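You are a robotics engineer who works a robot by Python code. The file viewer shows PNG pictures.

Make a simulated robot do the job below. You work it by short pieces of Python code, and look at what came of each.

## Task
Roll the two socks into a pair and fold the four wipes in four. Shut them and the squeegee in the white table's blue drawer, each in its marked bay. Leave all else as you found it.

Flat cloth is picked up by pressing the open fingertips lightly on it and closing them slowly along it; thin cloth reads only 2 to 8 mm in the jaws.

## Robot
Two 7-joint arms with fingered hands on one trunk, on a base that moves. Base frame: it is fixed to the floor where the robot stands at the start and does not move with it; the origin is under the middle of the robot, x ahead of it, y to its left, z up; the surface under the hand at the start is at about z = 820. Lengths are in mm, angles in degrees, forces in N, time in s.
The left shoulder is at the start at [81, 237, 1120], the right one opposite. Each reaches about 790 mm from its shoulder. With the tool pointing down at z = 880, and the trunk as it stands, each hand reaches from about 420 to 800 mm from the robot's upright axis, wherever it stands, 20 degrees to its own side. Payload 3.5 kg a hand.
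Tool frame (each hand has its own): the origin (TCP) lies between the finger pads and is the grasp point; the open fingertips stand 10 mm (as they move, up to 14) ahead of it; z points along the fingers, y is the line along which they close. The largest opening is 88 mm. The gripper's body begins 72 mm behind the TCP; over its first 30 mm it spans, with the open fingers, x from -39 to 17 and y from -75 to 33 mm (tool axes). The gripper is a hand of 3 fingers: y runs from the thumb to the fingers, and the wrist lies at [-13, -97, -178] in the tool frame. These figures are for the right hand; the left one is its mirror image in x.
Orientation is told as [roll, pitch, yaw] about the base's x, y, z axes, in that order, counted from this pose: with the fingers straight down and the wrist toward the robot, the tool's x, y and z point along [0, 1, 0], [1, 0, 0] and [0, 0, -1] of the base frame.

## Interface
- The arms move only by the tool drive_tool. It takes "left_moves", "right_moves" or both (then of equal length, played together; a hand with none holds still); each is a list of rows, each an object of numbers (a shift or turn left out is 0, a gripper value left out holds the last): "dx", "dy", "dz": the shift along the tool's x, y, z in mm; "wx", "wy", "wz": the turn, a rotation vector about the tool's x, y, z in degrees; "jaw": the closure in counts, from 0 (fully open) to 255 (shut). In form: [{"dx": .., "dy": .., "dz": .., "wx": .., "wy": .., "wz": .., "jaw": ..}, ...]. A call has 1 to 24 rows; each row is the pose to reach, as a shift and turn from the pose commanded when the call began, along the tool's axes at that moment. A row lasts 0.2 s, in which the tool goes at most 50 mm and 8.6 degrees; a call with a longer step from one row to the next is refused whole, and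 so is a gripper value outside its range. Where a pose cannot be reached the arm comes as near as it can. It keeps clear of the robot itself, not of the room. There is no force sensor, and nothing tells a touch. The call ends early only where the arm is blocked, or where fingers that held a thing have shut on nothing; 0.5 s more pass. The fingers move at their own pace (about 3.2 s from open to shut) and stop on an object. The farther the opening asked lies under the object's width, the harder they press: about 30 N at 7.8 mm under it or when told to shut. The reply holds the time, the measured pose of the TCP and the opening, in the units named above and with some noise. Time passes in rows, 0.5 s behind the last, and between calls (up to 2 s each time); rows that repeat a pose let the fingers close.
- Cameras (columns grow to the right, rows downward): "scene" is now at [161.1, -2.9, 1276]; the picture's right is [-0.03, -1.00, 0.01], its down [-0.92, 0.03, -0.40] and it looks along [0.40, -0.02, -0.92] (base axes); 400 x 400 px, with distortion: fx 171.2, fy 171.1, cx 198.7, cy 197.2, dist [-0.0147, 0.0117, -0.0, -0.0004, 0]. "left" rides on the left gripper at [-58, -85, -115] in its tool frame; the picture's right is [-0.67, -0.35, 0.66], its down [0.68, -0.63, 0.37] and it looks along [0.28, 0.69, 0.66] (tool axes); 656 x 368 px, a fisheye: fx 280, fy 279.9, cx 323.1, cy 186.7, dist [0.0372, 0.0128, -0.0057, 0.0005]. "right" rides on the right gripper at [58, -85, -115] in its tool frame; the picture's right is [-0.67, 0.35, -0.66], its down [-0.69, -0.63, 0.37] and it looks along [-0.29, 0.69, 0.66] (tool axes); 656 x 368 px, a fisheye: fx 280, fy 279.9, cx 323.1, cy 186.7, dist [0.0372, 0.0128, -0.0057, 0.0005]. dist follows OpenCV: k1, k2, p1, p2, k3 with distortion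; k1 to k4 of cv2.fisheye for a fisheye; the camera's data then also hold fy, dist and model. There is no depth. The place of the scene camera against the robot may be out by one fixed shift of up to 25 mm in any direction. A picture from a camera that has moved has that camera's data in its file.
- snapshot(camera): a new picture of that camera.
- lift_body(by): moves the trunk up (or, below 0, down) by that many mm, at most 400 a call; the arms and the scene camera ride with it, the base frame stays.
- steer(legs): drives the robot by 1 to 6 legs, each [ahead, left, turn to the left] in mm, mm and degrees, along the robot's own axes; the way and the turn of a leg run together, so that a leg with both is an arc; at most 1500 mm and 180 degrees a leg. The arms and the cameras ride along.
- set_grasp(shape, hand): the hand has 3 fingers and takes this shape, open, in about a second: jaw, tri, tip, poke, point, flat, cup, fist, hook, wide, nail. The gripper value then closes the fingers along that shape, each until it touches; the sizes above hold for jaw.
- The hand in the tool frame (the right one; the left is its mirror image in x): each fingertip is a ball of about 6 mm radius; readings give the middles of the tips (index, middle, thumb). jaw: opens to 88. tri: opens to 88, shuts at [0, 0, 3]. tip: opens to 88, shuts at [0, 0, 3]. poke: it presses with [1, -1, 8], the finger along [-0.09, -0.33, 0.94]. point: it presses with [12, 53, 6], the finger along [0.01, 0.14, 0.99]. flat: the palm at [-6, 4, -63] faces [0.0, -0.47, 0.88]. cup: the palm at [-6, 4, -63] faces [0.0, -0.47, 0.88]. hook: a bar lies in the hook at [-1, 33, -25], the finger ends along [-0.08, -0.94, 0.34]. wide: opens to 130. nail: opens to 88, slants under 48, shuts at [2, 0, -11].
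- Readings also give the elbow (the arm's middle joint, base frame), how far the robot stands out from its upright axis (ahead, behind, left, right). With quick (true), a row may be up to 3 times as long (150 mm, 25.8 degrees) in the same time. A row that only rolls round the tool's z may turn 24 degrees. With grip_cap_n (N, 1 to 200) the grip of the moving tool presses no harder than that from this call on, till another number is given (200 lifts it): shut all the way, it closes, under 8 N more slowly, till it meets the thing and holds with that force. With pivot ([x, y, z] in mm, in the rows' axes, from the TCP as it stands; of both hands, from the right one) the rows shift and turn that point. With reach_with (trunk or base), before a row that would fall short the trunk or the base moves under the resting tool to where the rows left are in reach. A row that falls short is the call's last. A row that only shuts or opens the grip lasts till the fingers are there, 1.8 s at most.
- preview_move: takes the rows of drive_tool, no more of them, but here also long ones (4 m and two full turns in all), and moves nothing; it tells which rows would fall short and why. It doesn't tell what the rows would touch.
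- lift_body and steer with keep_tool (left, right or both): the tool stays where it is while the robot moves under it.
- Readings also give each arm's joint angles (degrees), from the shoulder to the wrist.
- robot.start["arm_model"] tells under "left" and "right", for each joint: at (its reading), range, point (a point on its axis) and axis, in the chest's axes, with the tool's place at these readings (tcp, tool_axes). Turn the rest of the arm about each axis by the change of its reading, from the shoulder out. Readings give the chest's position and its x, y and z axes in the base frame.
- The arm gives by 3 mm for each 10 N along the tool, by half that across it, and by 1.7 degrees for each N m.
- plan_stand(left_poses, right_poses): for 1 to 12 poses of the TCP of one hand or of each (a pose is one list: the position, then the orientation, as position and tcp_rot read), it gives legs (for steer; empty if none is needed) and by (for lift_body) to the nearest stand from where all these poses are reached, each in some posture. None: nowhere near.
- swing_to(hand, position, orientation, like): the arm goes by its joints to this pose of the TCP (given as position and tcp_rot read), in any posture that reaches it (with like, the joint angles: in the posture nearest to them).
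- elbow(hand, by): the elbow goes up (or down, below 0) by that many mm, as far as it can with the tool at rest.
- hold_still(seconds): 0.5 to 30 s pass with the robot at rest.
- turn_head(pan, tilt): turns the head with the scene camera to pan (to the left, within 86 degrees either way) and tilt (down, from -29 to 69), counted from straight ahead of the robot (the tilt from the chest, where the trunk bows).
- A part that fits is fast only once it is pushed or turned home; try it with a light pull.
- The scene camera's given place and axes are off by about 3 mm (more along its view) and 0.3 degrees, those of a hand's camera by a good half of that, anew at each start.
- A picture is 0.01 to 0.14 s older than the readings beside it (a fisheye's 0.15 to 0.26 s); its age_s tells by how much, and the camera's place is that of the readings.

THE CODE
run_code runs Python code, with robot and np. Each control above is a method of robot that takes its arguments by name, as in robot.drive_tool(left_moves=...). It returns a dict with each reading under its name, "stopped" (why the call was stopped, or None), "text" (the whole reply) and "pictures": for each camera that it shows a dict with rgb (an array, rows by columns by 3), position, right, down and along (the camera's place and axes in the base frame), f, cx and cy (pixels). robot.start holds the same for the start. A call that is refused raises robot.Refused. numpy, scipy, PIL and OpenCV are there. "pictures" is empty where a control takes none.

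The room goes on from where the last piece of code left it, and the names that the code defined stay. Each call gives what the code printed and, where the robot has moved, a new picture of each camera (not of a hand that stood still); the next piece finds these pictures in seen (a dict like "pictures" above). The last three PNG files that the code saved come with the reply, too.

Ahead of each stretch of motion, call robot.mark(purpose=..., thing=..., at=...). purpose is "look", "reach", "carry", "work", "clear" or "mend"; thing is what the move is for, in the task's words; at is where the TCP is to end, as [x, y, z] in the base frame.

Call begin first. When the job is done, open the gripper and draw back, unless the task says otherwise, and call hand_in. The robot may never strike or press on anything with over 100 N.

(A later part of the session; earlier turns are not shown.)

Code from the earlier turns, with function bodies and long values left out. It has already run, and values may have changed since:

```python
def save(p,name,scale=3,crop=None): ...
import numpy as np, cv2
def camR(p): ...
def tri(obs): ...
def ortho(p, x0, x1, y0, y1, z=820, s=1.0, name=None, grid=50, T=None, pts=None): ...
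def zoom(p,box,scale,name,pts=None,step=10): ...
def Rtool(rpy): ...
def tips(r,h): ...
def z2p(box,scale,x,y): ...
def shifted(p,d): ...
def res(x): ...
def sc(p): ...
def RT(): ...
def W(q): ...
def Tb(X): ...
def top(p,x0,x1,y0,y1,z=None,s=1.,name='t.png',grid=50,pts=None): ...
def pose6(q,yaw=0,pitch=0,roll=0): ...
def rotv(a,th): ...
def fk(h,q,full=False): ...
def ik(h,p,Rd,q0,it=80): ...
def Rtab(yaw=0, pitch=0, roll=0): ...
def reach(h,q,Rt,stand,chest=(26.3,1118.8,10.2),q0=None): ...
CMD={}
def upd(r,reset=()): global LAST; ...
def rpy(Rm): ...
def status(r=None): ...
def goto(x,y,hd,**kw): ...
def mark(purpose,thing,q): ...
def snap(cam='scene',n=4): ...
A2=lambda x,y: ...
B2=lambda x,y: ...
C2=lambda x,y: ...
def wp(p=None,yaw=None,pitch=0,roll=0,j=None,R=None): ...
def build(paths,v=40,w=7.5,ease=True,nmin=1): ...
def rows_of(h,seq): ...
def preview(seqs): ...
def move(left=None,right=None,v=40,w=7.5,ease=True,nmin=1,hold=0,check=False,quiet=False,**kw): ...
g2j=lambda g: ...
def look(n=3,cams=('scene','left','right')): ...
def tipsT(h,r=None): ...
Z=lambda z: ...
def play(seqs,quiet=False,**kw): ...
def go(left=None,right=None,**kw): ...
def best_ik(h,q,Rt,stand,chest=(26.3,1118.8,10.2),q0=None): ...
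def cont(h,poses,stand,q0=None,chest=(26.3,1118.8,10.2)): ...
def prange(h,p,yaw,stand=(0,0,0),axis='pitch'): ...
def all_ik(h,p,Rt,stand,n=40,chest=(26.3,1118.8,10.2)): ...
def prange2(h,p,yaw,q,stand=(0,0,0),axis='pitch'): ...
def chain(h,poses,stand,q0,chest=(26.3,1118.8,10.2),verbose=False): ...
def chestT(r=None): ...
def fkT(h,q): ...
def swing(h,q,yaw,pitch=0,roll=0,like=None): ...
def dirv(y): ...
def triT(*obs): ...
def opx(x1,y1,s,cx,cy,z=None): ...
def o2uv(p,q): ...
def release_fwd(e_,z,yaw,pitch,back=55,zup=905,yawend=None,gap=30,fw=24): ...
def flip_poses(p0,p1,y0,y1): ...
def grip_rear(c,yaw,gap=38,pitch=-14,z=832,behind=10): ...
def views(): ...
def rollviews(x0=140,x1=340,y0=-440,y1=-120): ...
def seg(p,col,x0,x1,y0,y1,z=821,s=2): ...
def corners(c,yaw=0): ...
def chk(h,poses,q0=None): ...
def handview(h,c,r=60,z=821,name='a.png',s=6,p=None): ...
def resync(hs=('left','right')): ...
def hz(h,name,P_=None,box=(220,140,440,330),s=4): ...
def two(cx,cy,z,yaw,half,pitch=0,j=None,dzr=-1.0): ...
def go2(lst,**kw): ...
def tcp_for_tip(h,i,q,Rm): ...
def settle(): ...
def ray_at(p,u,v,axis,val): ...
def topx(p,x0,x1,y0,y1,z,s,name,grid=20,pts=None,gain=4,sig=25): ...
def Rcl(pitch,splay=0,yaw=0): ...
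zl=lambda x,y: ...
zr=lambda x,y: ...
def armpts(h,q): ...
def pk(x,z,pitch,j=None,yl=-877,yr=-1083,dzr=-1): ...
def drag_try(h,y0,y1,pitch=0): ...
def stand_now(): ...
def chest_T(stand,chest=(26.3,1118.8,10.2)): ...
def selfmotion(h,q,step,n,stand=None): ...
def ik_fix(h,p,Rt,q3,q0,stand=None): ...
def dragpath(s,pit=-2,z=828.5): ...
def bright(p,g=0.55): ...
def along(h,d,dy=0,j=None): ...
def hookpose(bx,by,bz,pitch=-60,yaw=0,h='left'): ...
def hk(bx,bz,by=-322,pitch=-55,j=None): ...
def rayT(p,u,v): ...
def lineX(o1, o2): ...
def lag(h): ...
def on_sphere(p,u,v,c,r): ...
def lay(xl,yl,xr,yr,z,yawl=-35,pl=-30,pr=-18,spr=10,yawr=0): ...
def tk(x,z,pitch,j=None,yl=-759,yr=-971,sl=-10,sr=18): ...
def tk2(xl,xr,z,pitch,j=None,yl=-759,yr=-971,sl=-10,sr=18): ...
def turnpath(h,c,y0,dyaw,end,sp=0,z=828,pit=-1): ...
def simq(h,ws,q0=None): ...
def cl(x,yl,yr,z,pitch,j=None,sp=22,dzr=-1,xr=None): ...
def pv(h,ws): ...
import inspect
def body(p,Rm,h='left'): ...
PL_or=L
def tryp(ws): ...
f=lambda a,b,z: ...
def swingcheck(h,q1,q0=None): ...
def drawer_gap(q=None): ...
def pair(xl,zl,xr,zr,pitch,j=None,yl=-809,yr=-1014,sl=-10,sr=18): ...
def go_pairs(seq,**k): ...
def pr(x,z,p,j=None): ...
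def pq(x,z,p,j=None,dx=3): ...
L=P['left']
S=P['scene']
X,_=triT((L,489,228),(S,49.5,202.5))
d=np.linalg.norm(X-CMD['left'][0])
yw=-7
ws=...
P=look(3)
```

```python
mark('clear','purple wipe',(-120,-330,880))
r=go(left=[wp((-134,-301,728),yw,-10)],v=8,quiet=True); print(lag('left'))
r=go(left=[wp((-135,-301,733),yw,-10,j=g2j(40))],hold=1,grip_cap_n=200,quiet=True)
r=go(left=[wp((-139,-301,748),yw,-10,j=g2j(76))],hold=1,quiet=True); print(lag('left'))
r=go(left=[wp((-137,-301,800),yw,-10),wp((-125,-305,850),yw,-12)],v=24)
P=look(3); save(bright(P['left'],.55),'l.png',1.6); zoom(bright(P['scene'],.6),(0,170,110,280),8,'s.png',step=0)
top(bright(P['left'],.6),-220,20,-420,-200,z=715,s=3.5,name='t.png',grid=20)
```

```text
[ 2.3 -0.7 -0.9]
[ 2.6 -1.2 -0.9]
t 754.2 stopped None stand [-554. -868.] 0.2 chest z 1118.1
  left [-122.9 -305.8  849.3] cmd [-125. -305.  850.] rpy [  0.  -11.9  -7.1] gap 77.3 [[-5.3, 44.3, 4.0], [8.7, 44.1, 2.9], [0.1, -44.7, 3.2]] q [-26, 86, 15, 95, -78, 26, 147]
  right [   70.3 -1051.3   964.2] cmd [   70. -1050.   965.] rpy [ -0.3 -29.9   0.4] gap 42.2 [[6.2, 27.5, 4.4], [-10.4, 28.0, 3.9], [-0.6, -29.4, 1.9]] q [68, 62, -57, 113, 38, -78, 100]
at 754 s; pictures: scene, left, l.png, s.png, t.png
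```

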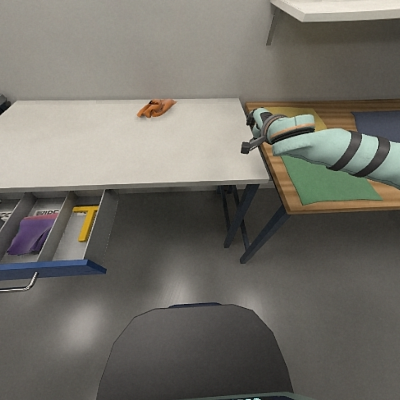

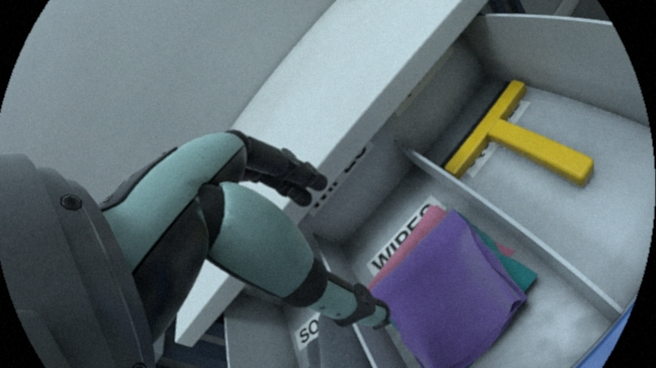

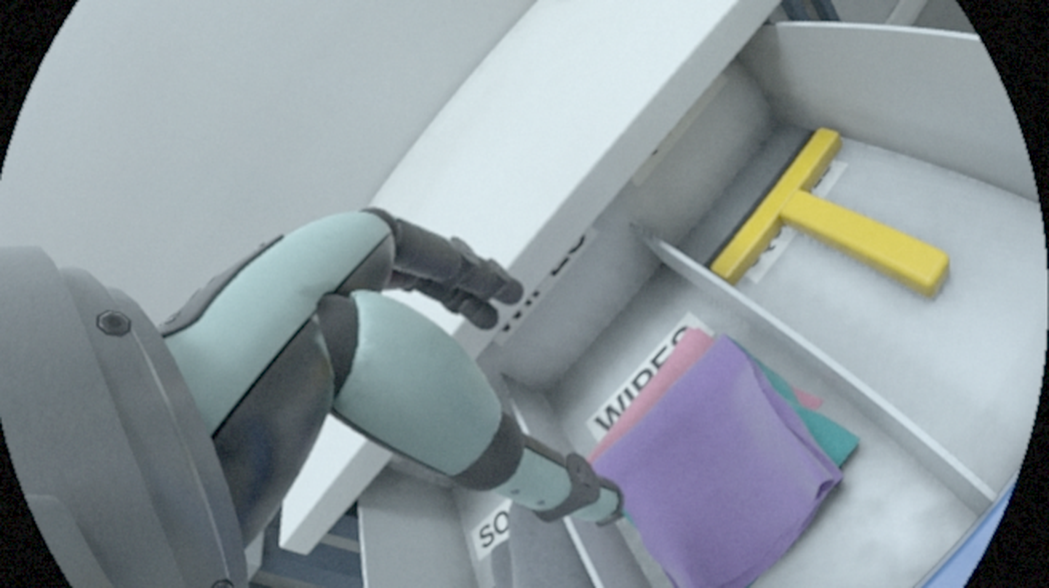

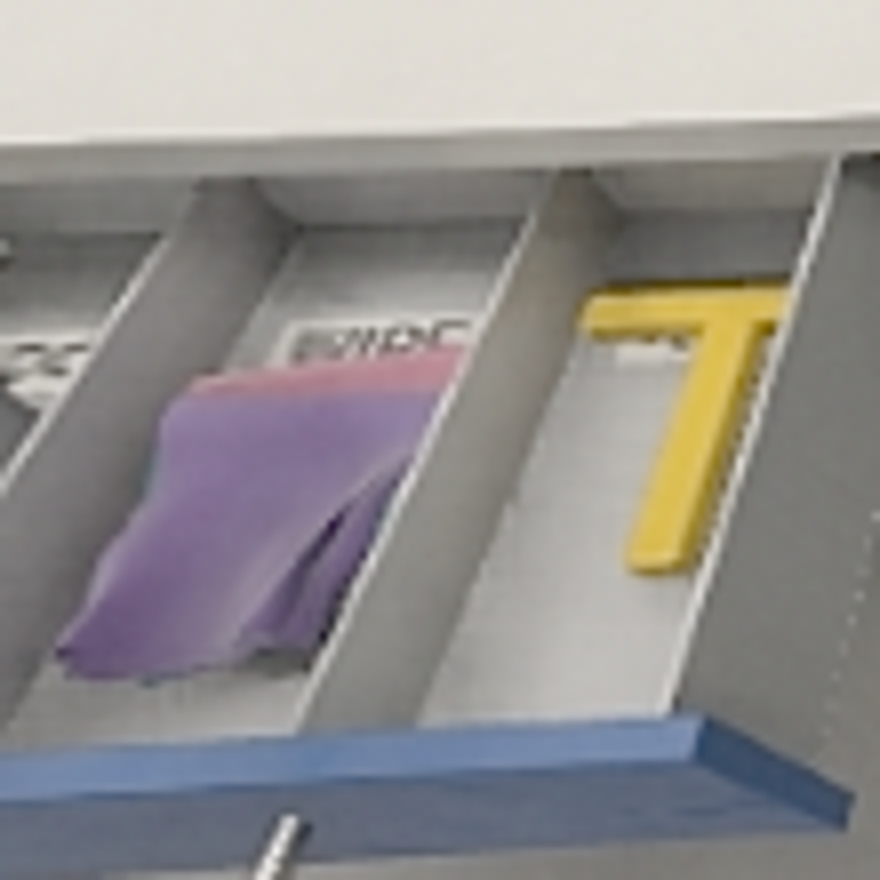

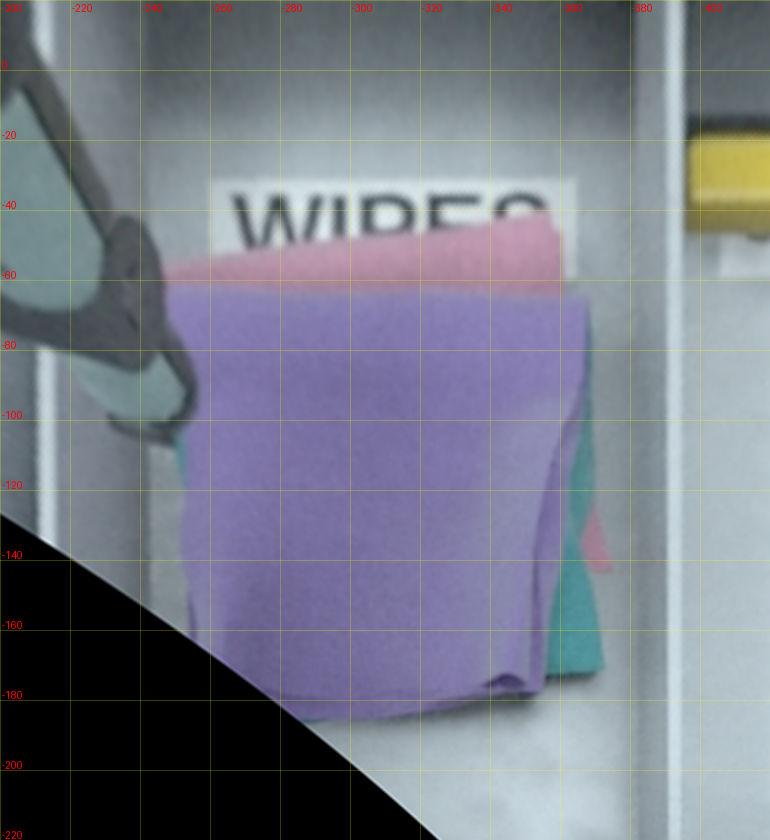

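```python
for ws in ([wp((-70,-320,880),0,-30),wp((-65,-450,940),0,-32),wp((25,-685,940),0,-25)],
           [wp((-80,-330,890),-7,-36),wp((-55,-450,930),-5,-42),wp((25,-685,940),0,-25)],
           [wp((-90,-400,920),-7,-20),wp((25,-685,940),0,-25)]):
    print(pv('left',ws)[:150],simq('left',ws[:1]),simq('left',ws[:2]),simq('left',ws))
q,e,mg=best_ik('left',np.array((25,-685,940.)),Rtab(-10,-25),stand_now(),q0=[66,45,-60,113,30,-90,106]); print(np.round(q),e,mg)
swingcheck('left',q)
```

```text
every row is in reach (np.float64(0.3), 1, array([-18.,  95.,  -3.,  98., -70.,  -9., 168.])) (np.float64(0.3), 2, array([-21., 126.,  -8., 123., -21., -44., 163.])) (np.float64(40.6), 7, array([-63., 144.,  60., 116.,  34., -52., 127.]))
every row is in reach (np.float64(0.3), 20, array([-15.,  67.,  19.,  97., -74.,  20., 131.])) (np.float64(0.2), 10, array([-10.,  99., -11., 119., -35., -34., 144.])) (np.float64(0.3), 2, array([ 57.,  58., -47., 120.,  42., -88.,  97.]))
left hand would fall short: row 7, 8, 9, 10, 11, 12 (row 7: joint 5, 7 at its end (1 is at the shoulder); short by 11.0 mm and 1.0 degrees; another po (np.float64(12.0), 1, array([-63., 104.,  44., 107., -69.,   1., 169.])) (np.float64(40.6), 0, array([-63., 144.,  60., 116.,  34., -52., 127.])) (np.float64(40.6), 0, array([-63., 144.,  60., 116.,  34., -52., 127.]))
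[ 64.  68. -58. 120.  40. -68.  92.] 0.03888857587231075 24.40032837142067
0.0 [-126. -306.  851.] cam [-239. -350.  946.] elb [-521. -321. 1105.] wr [-255. -277. 1005.]
0.1 [ -84. -350.  868.] cam [-214. -382.  944.] elb [-508. -321. 1086.] wr [-237. -303.  993.]
0.2 [ -47. -390.  888.] cam [-187. -416.  946.] elb [-491. -323. 1070.] wr [-216. -333.  985.]
0.3 [ -15. -427.  910.] cam [-161. -452.  953.] elb [-470. -326. 1056.] wr [-195. -367.  981.]
0.4 [  12. -462.  928.] cam [-136. -489.  961.] elb [-446. -331. 1045.] wr [-175. -404.  982.]
0.5 [  33. -497.  941.] cam [-115. -528.  972.] elb [-419. -337. 1038.] wr [-157. -444.  987.]
0.6 [  48. -534.  949.] cam [ -99. -568.  982.] elb [-391. -345. 1035.] wr [-143. -484.  997.]
0.7 [  56. -573.  951.] cam [ -89. -608.  992.] elb [-362. -355. 1038.] wr [-133. -526. 1010.]
0.8 [  55. -613.  949.] cam [ -87. -649.  999.] elb [-334. -367. 1045.] wr [-127. -566. 1025.]
0.9 [  45. -651.  945.] cam [ -94. -686. 1004.] elb [-306. -381. 1057.] wr [-128. -605. 1042.]
1.0 [  25. -683.  939.] cam [-109. -717. 1007.] elb [-281. -396. 1075.] wr [-133. -641. 1059.]
at 754 s; pictures: scene
```

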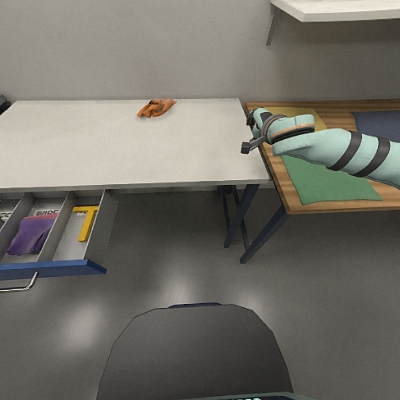

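```python
mark('reach','orange wipe',(334,-592,940))
r=swing('left',(25,-685,940),-10,-25,like=q)
r=goto(-248,-778,0); print(r['stopped'])
upd(r,('left','right')); settle(); status()
P=look(4); save(bright(P['left'],.8),'l.png',1.6); save(bright(P['right'],.8),'r.png',1.6); save(P['scene'],'s.png',2.4)
```

```text
t 756.8 stopped None stand [-554. -868.] 0.2 chest z 1118.1
  left [  25.4 -686.2  940.5] cmd [  25. -685.  940.] rpy [  0.1 -25.  -10. ] gap 77.3 [[-5.3, 44.3, 4.0], [8.7, 44.1, 2.9], [0.1, -44.7, 3.2]] q [62, 67, -55, 121, 42, -71, 91]
  right [   70.2 -1052.1   964.1] cmd [   70. -1050.   965.] rpy [ -0.3 -29.9   0.4] gap 42.2 [[6.2, 27.5, 4.4], [-10.4, 28.0, 3.9], [-0.6, -29.4, 1.9]] q [68, 62, -57, 113, 38, -78, 100]
None
t 760.2 stopped None stand [-245. -775.] -0.3 chest z 1118.1
  left [ 336.7 -598.9  940.7] cmd [ 336.7 -598.9  940.7] rpy [  0.1 -24.8 -10.3] gap 77.3 [[-5.3, 44.3, 4.0], [8.7, 44.1, 2.9], [0.1, -44.7, 3.2]] q [62, 67, -55, 121, 42, -71, 91]
  right [ 379.7 -965.3  964.2] cmd [ 379.7 -965.3  964.2] rpy [ -0.2 -29.9   0.1] gap 42.2 [[6.2, 27.5, 4.4], [-10.4, 28.0, 3.9], [-0.6, -29.4, 1.9]] q [68, 62, -57, 113, 38, -78, 100]
at 760 s; pictures: scene, right, left, l.png, r.png, s.png
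```

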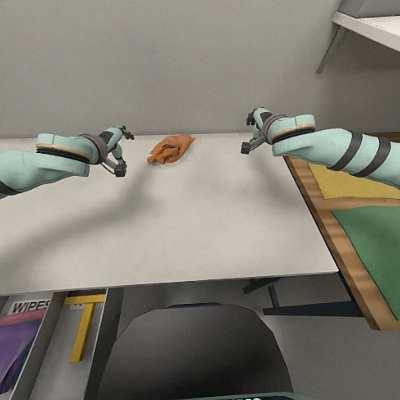

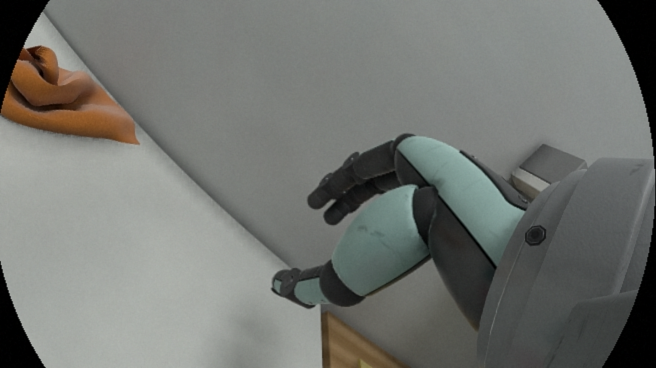

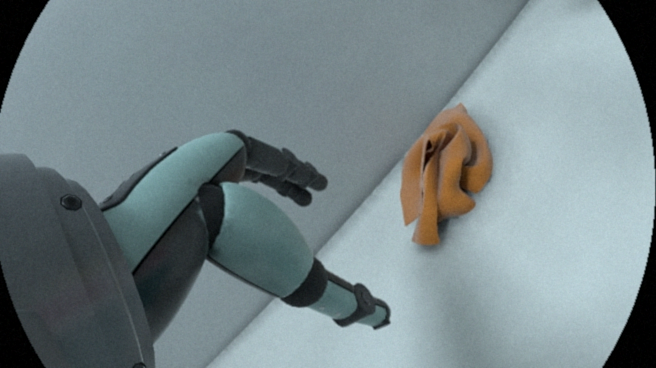

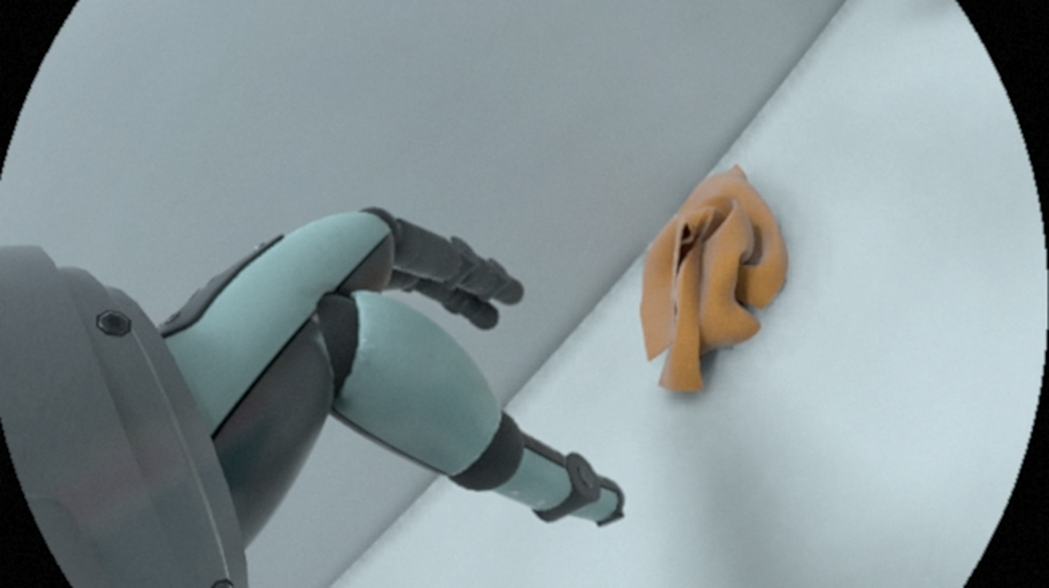

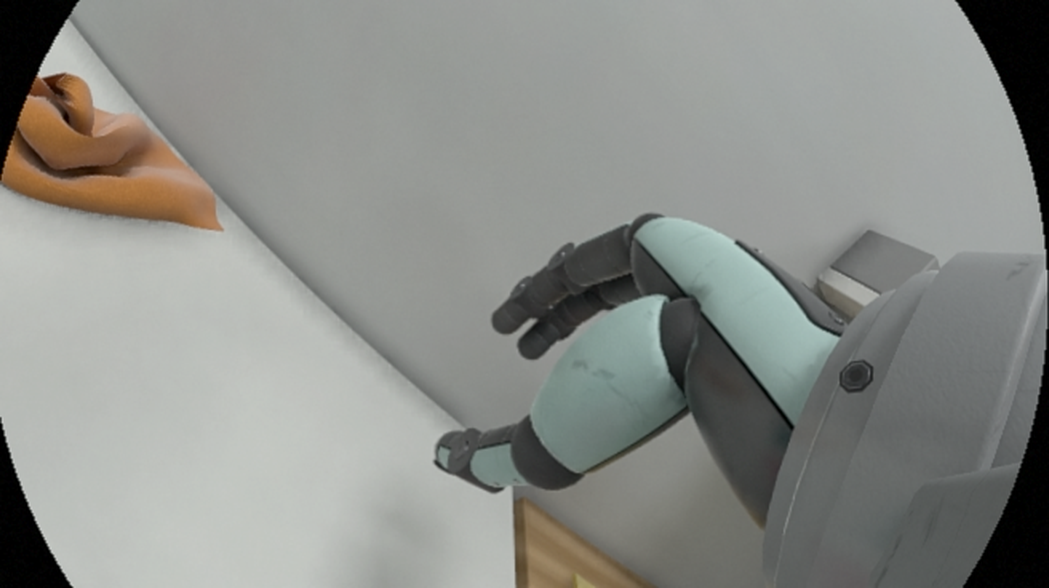

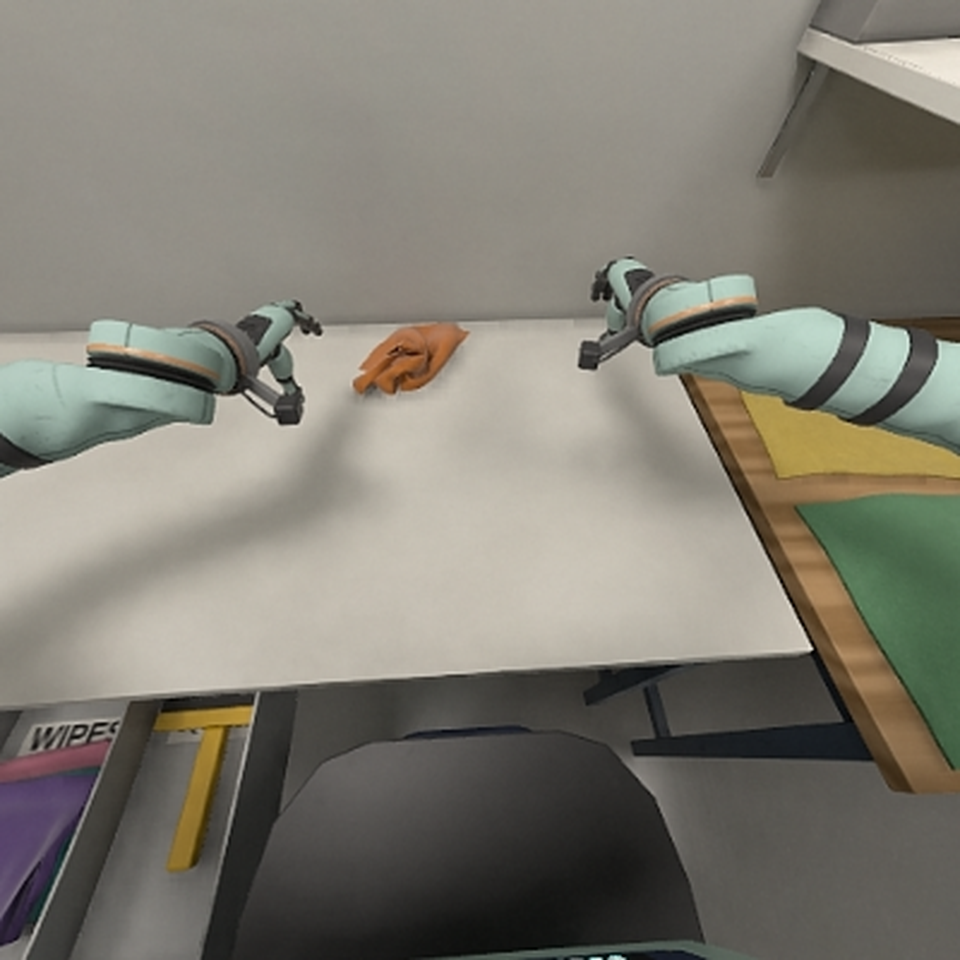

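```python
S=snap('scene',10); L=snap('left',10); Rr=snap('right',8)
def sharp(p,a=1.2,s=1.5):
    q=dict(p); im=p['rgb'].astype(np.float32); q['rgb']=np.clip(im+a*(im-cv2.GaussianBlur(im,(0,0),s)),0,255).astype(np.uint8); return q
zoom(sharp(L),(390,95,505,255),6.2,'l.png',step=10); zoom(sharp(Rr),(0,35,150,155),6.6,'r.png',step=10); zoom(sharp(S,.8,1),(142,125,202,172),16,'s.png',step=10)
```

```text
at 760 s; pictures: l.png, r.png, s.png
```

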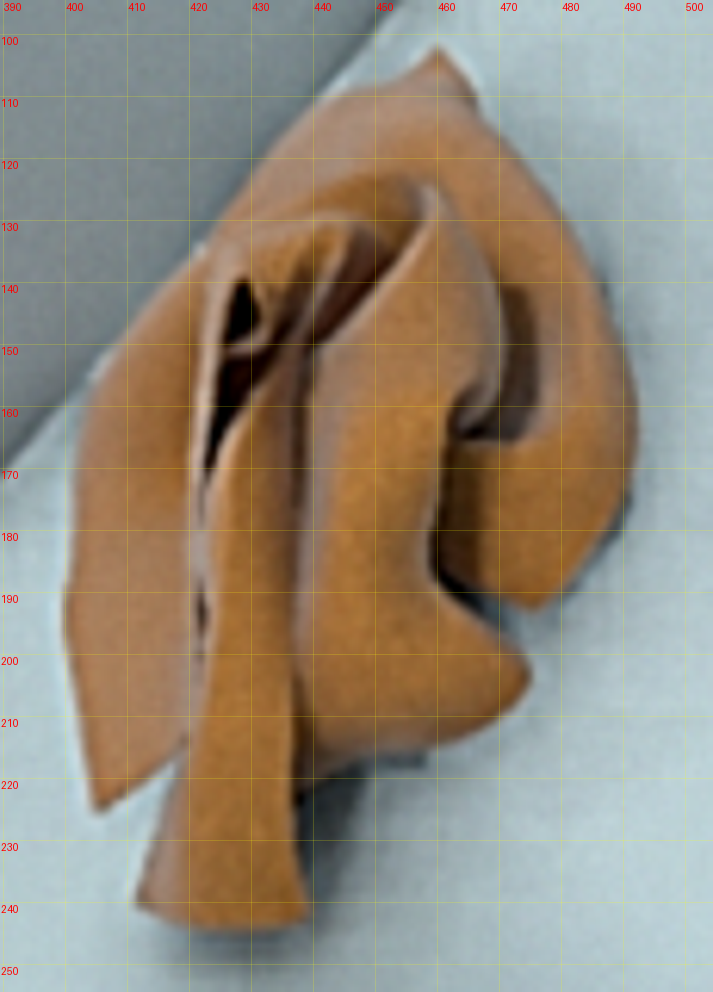

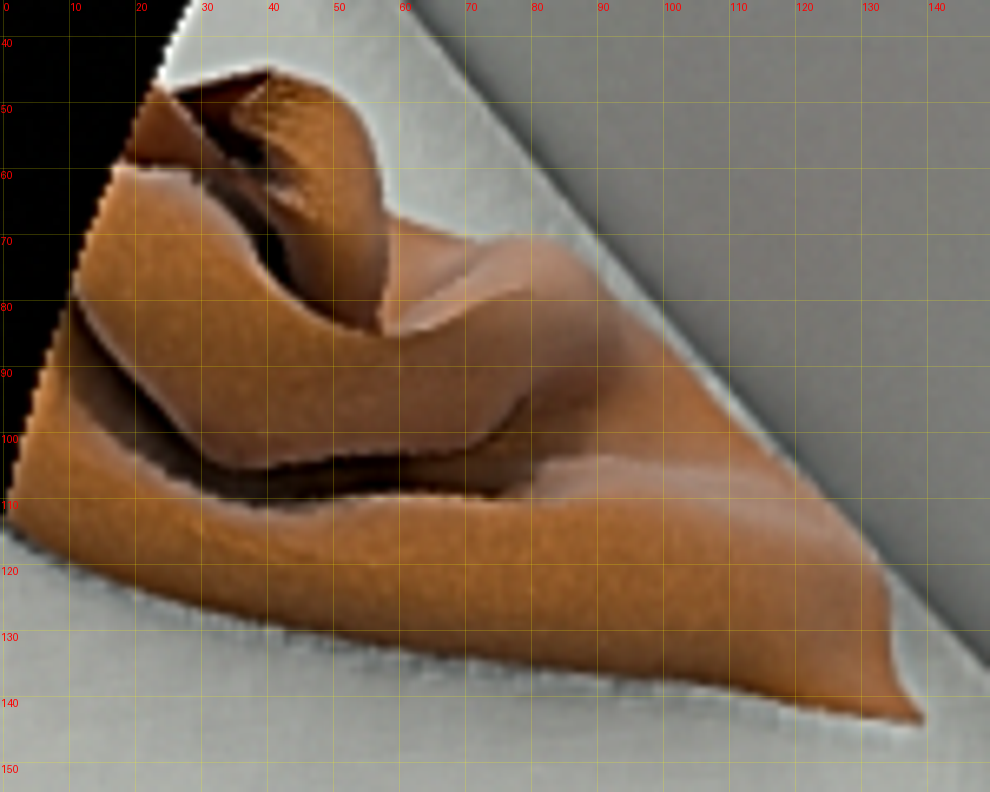

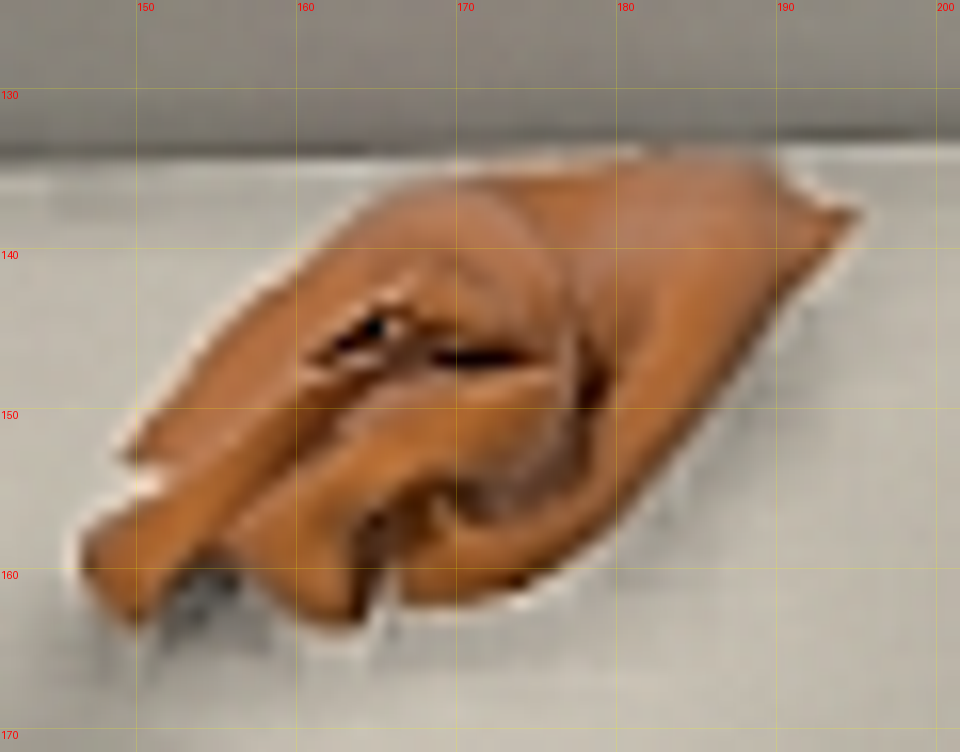

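```python
for nm,a,b in[('G1',(340,145),(411,240)),('Gridge',(340,96),(439,242)),('F1',(328,166),(405,225)),('F2',(319,176),(400,192)),('peak',(241,105),(425,136)),('slit',(302,131),(421,195))]:
    print(nm,triT((PL_or,*a),(L,*b)))
print('G1',triT((S,146.5,158.7),(L,411,240)),'Gr',triT((S,150.5,163.5),(L,439,242)),'F1',triT((S,148.7,153),(L,405,225)),'E',triT((S,195.5,137.7),(L,460,102),(Rr,140,143.5)))
print('peak',triT((S,165.5,144.5),(L,428,143),(Rr,37,50)))
topx(sharp(L),370,580,-820,-590,830,4,'t.png',grid=10,gain=2)
topx(sharp(S,.8,1),370,580,-820,-590,830,4,'t2.png',grid=10,gain=2)
```

```text
G1 (array([ 434.1, -617.6,  823.5]), [[-0.8, 0.3], [0.4, 0.6]])
Gridge (array([ 397.5, -635.2,  826.3]), [[-1.0, 0.4], [0.4, 0.8]])
F1 (array([ 460.5, -624.2,  822.9]), [[-1.1, 0.4], [0.5, 0.7]])
F2 (array([ 491.5, -645.6,  824.6]), [[-12.5, 3.5], [5.7, 9.2]])
peak (array([ 439. , -701.8,  886.8]), [[-2.2, 0.7], [1.6, 1.7]])
slit (array([ 444.8, -658.3,  840.7]), [[-4.0, 1.5], [2.2, 3.1]])
G1 (array([ 422.1, -619. ,  832.5]), [[-0.2, -0.3], [1.2, 0.4]]) Gr (array([ 398.7, -635.6,  827.3]), [[-0.0, 0.2], [-0.6, -0.6]]) F1 (array([ 451.4, -624.6,  831.5]), [[0.1, 0.2], [-0.6, -0.3]]) E (array([ 545.2, -807.3,  825.6]), [[0.2, 0.0], [0.4, 0.5], [0.2, -0.8]])
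peak (array([ 439.2, -698.2,  878.8]), [[0.8, -0.1], [1.1, 2.9], [0.9, -3.2]])
at 760 s; pictures: t.png, t2.png
```

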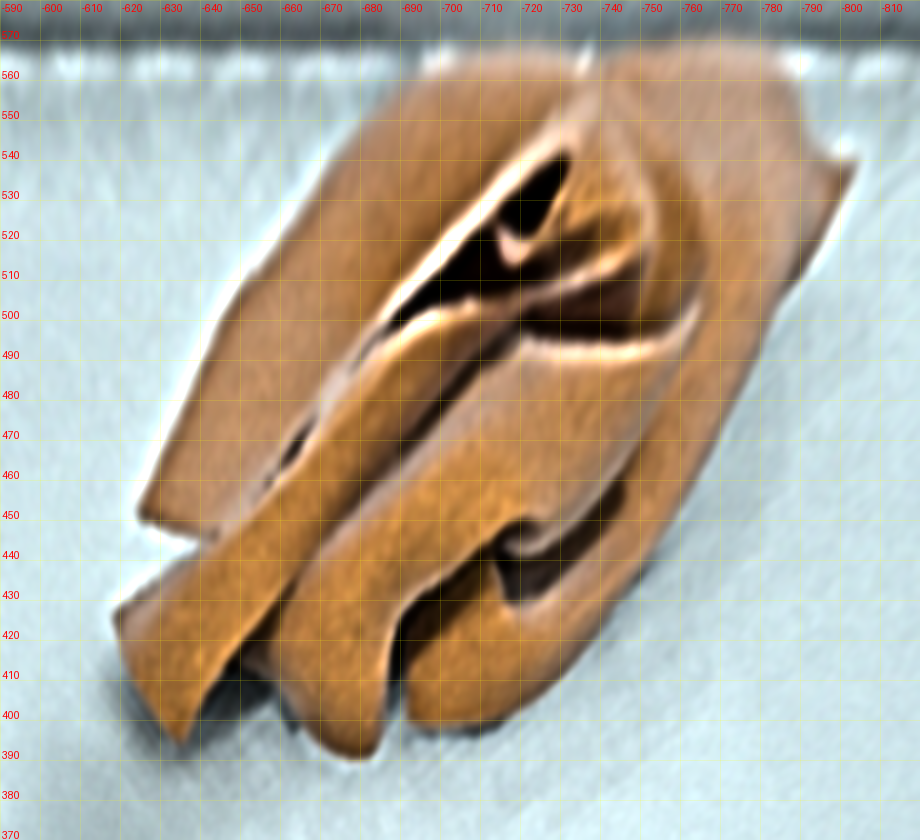

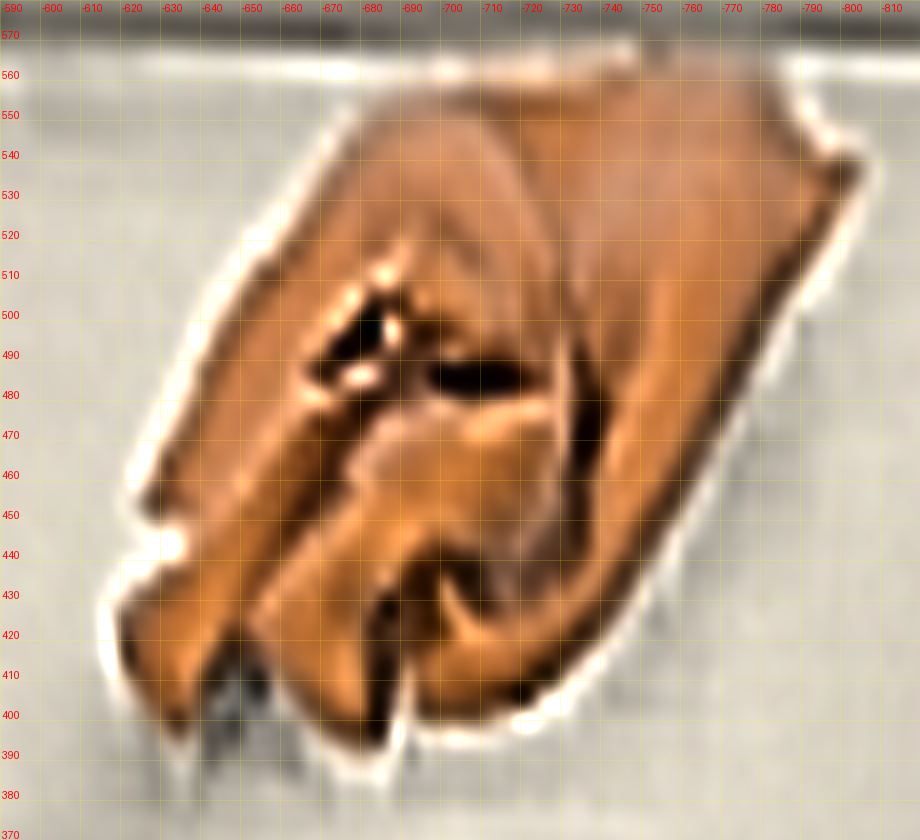

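```python
for yw_,pt,sp in[(28,-4,0),(22,-6,0),(20,-8,0),(25,-10,0),(28,-8,-10),(28,-6,-15),(25,-14,0),(30,-5,-22)]:
    Rg=Rcl(pt,sp,yw_)
    ws=[wp((370,-760,920),R=Rcl(-20,0,12)),wp((408,-640,870),R=Rg),wp((417,-637,830),R=Rg)]
    print(yw_,pt,sp,pv('right',ws)[:150],simq('right',ws))
```

```text
28 -4 0 every row is in reach (np.float64(1.4), 45, array([ 93., -10., -65.,  11.,  76., -45.,  28.]))
22 -6 0 every row is in reach (np.float64(0.1), 49, array([ 91.,  -6., -67.,  23.,  63., -49.,  48.]))
20 -8 0 every row is in reach (np.float64(0.3), 50, array([ 89.,  -3., -68.,  29.,  57., -50.,  57.]))
25 -10 0 every row is in reach (np.float64(0.2), 47, array([ 88.,   0., -70.,  35.,  57., -47.,  54.]))
28 -8 -10 every row is in reach (np.float64(0.3), 50, array([ 91.,  -6., -72.,  26.,  57., -50.,  49.]))
28 -6 -15 right hand would fall short: row 11 (row 11: the arm would meet the robot's body; short by 5.0 mm and 0.0 degrees; the last pose is in reach with the  (np.float64(2.5), 48, array([ 94., -14., -74.,  11.,  62., -48.,  42.]))
25 -14 0 every row is in reach (np.float64(0.2), 45, array([ 86.,   3., -72.,  41.,  49., -45.,  62.]))
30 -5 -22 right hand would fall short: row 11, 12 (row 11: the arm would meet the other arm; short by 19.0 mm and 2.0 degrees; the last pose is in reach with th (np.float64(9.2), 48, array([ 96., -18., -86.,   5.,  69., -48.,  39.]))
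at 760 s; pictures: scene
```

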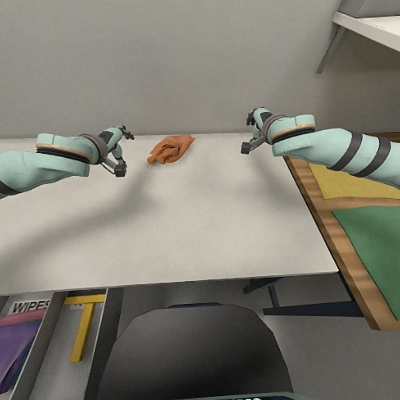

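```python
mark('reach','orange wipe',(417,-637,828))
Rg=Rcl(-7,0,26)
Rw=[wp((365,-780,935),R=Rcl(-20,0,12),j=g2j(44)),wp((400,-648,876),R=Rg,j=g2j(44))]
Lw=[wp((370,-535,925),-22,-20,j=g2j(50)),wp((420,-510,895),-32,-15,j=g2j(40))]
r=go(left=Lw,right=Rw,v=34)
L=snap('left',6); Rr=snap('right',6); S=snap('scene',4)
save(sharp(L),'l.png',1.6); save(sharp(Rr),'r.png',1.6)
```

```text
t 763.6 stopped None stand [-245. -775.] -0.3 chest z 1118.5
  left [ 420.4 -508.9  894.7] cmd [ 420. -510.  895.] rpy [  0.1 -15.  -31.9] gap 40.1 [[-5.0, 26.4, 3.6], [8.8, 26.5, 3.2], [0.2, -27.0, 2.9]] q [73, 69, -69, 82, 101, -31, 2]
  right [ 401.2 -649.   875. ] cmd [ 400. -648.  876.] rpy [-0.1 -7.1 26. ] gap 42.2 [[6.2, 27.5, 4.4], [-10.4, 28.0, 3.9], [-0.6, -29.4, 1.9]] q [88, 9, -66, 53, 61, -62, 60]
at 764 s; pictures: scene, right, left, l.png, r.png
```

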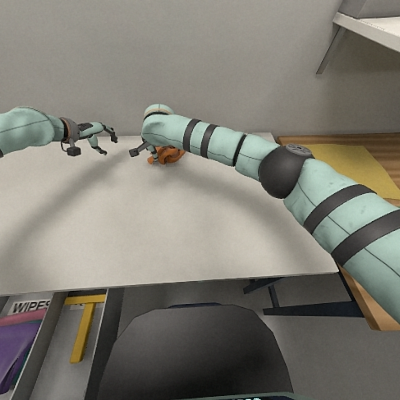

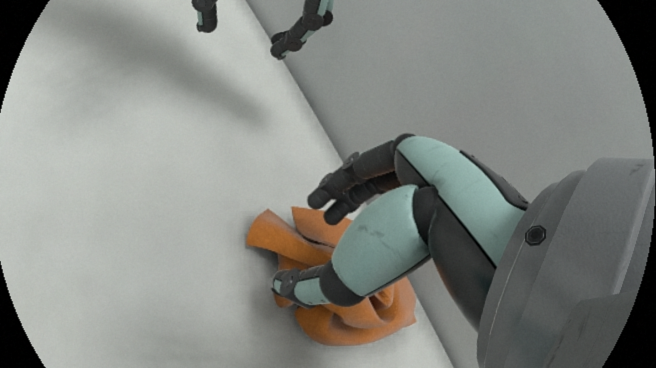

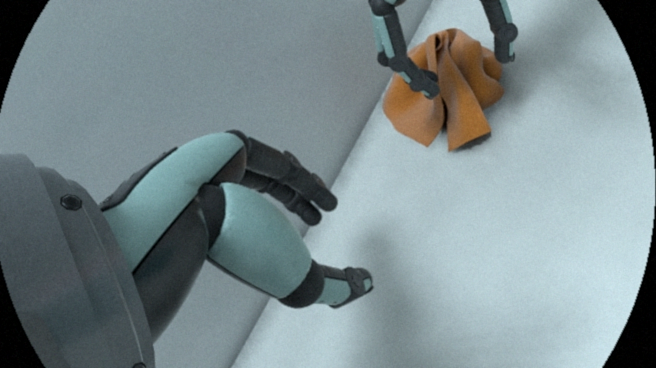

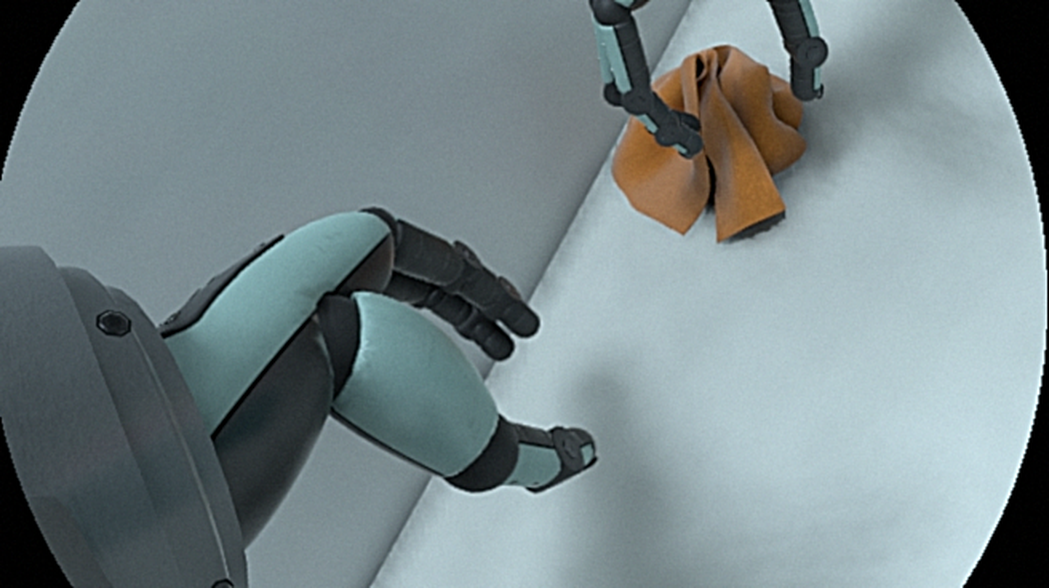

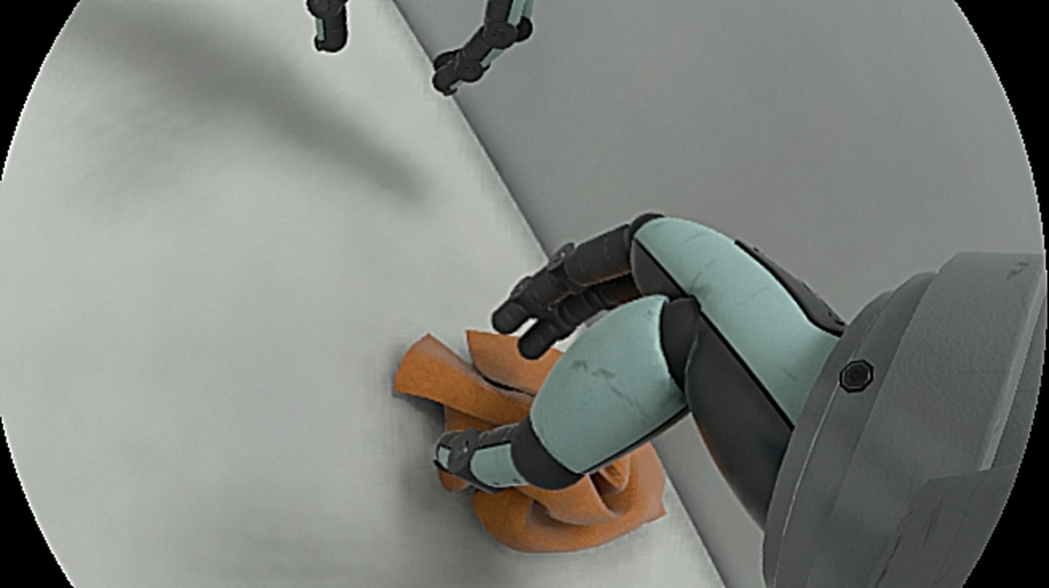

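```python
zoom(sharp(L),(375,20,515,165),6.5,'l.png',step=10); zoom(sharp(Rr),(235,195,355,290),8,'r.png',step=10)
for nm,a,b in[('G1',(448,151.5),(268,209)),('G2',(491,132),(246,246)),('F1',(428,147),(292,207))]: print(nm,triT((L,*a),(Rr,*b)))
```

```text
G1 (array([ 433.6, -617.5,  823.1]), [[1.0, 0.5], [1.1, -0.5]])
G2 (array([ 397.9, -635. ,  824.4]), [[0.6, 0.3], [0.7, -0.3]])
F1 (array([ 458.9, -623.6,  822.5]), [[0.6, 0.4], [0.7, -0.3]])
at 764 s; pictures: l.png, r.png
```

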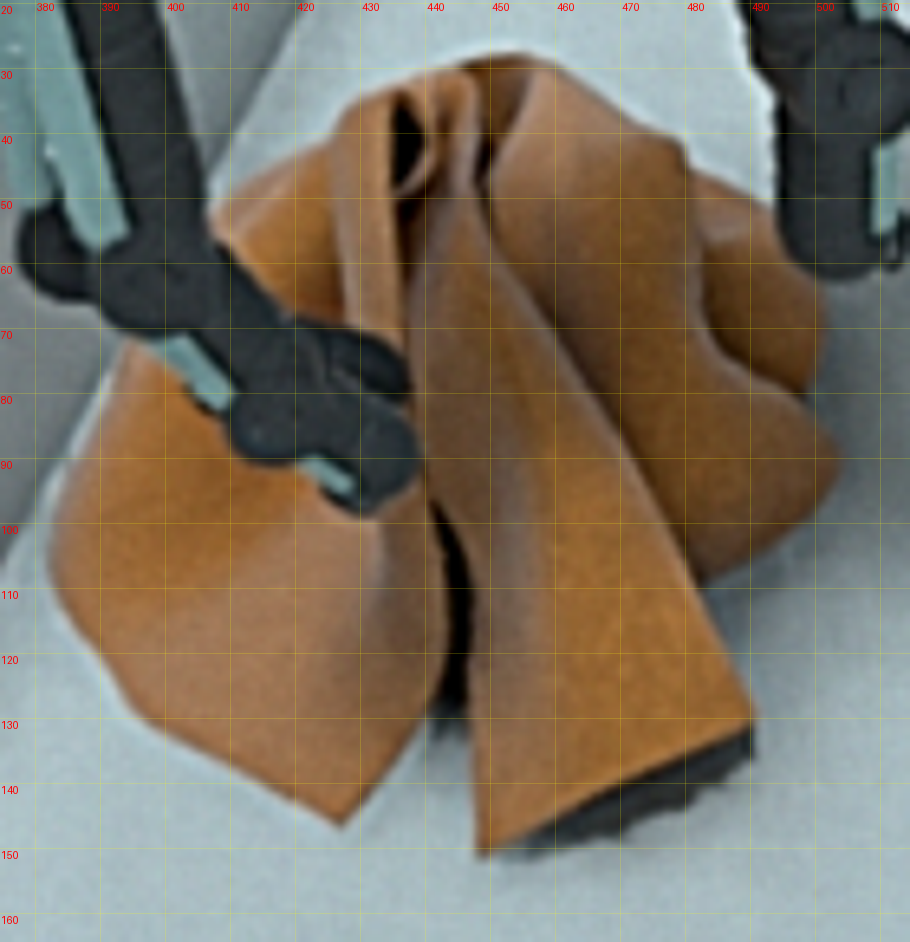

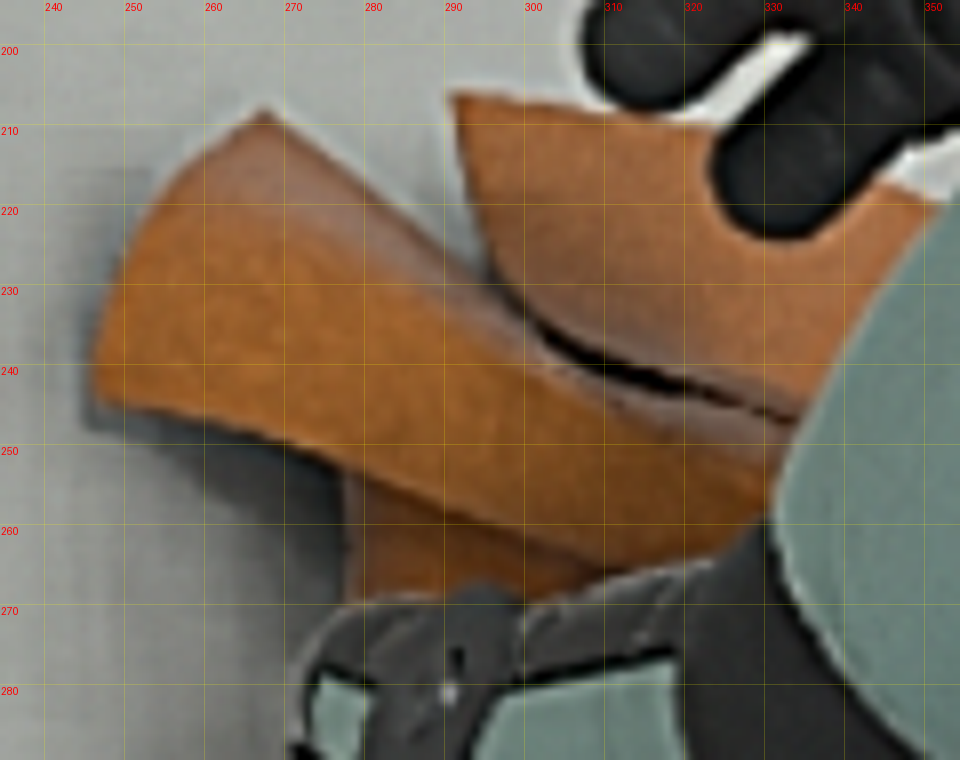

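```python
Rg=Rcl(-4.5,0,25)
ws=[wp((415,-636,852),R=Rg,j=g2j(42)),wp((418,-634,832.5),R=Rg)]
print(pv('right',ws))
r=go(right=ws,v=13)
print(tipsT('right'),lag('right'))
r=go(right=[wp((418,-634,831.5),R=Rg,j=255)],hold=2,grip_cap_n=10)
P=look(2); zoom(sharp(P['left']),(375,20,535,175),6,'l.png',step=0); save(P['right'],'r.png',1.6)
```

```text
every row is in reach
t 765.1 stopped None stand [-245. -775.] -0.3 chest z 1118.6
  left [ 420.4 -508.8  894.7] cmd [ 420. -510.  895.] rpy [  0.1 -15.  -31.9] gap 40.1 [[-5.0, 26.4, 3.6], [8.8, 26.5, 3.2], [0.2, -27.0, 2.9]] q [73, 69, -69, 82, 101, -31, 2]
  right [ 421.  -633.9  830.9] cmd [ 418.  -634.   832.5] rpy [ 0.1 -4.6 25. ] gap 41.5 [[4.9, 26.0, 4.4], [-9.6, 26.6, 4.2], [0.2, -28.5, 1.9]] q [92, -8, -63, 18, 67, -48, 38]
[[ 442.73152375 -618.31346745  828.60787621]
 [ 449.3889623  -631.20839348  828.83012529]
 [ 395.30388377 -645.62002189  826.72080161]] [ 3.   0.1 -1.6]
t 768.1 stopped None stand [-245. -775.] -0.3 chest z 1118.6
  left [ 420.3 -508.7  894.6] cmd [ 420. -510.  895.] rpy [  0.1 -15.  -31.9] gap 40.1 [[-5.0, 26.4, 3.6], [8.8, 26.5, 3.2], [0.2, -27.0, 2.9]] q [73, 69, -69, 82, 101, -31, 2]
  right [ 420.7 -633.1  829.8] cmd [ 418.  -634.   831.5] rpy [ 0.  -4.6 25. ] gap 9.8 [[5.1, 7.9, 2.4], [-10.2, 9.6, 1.8], [1.7, -4.8, 0.2]] q [92, -9, -62, 16, 67, -47, 37]
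at 768 s; pictures: scene, right, l.png, r.png
```

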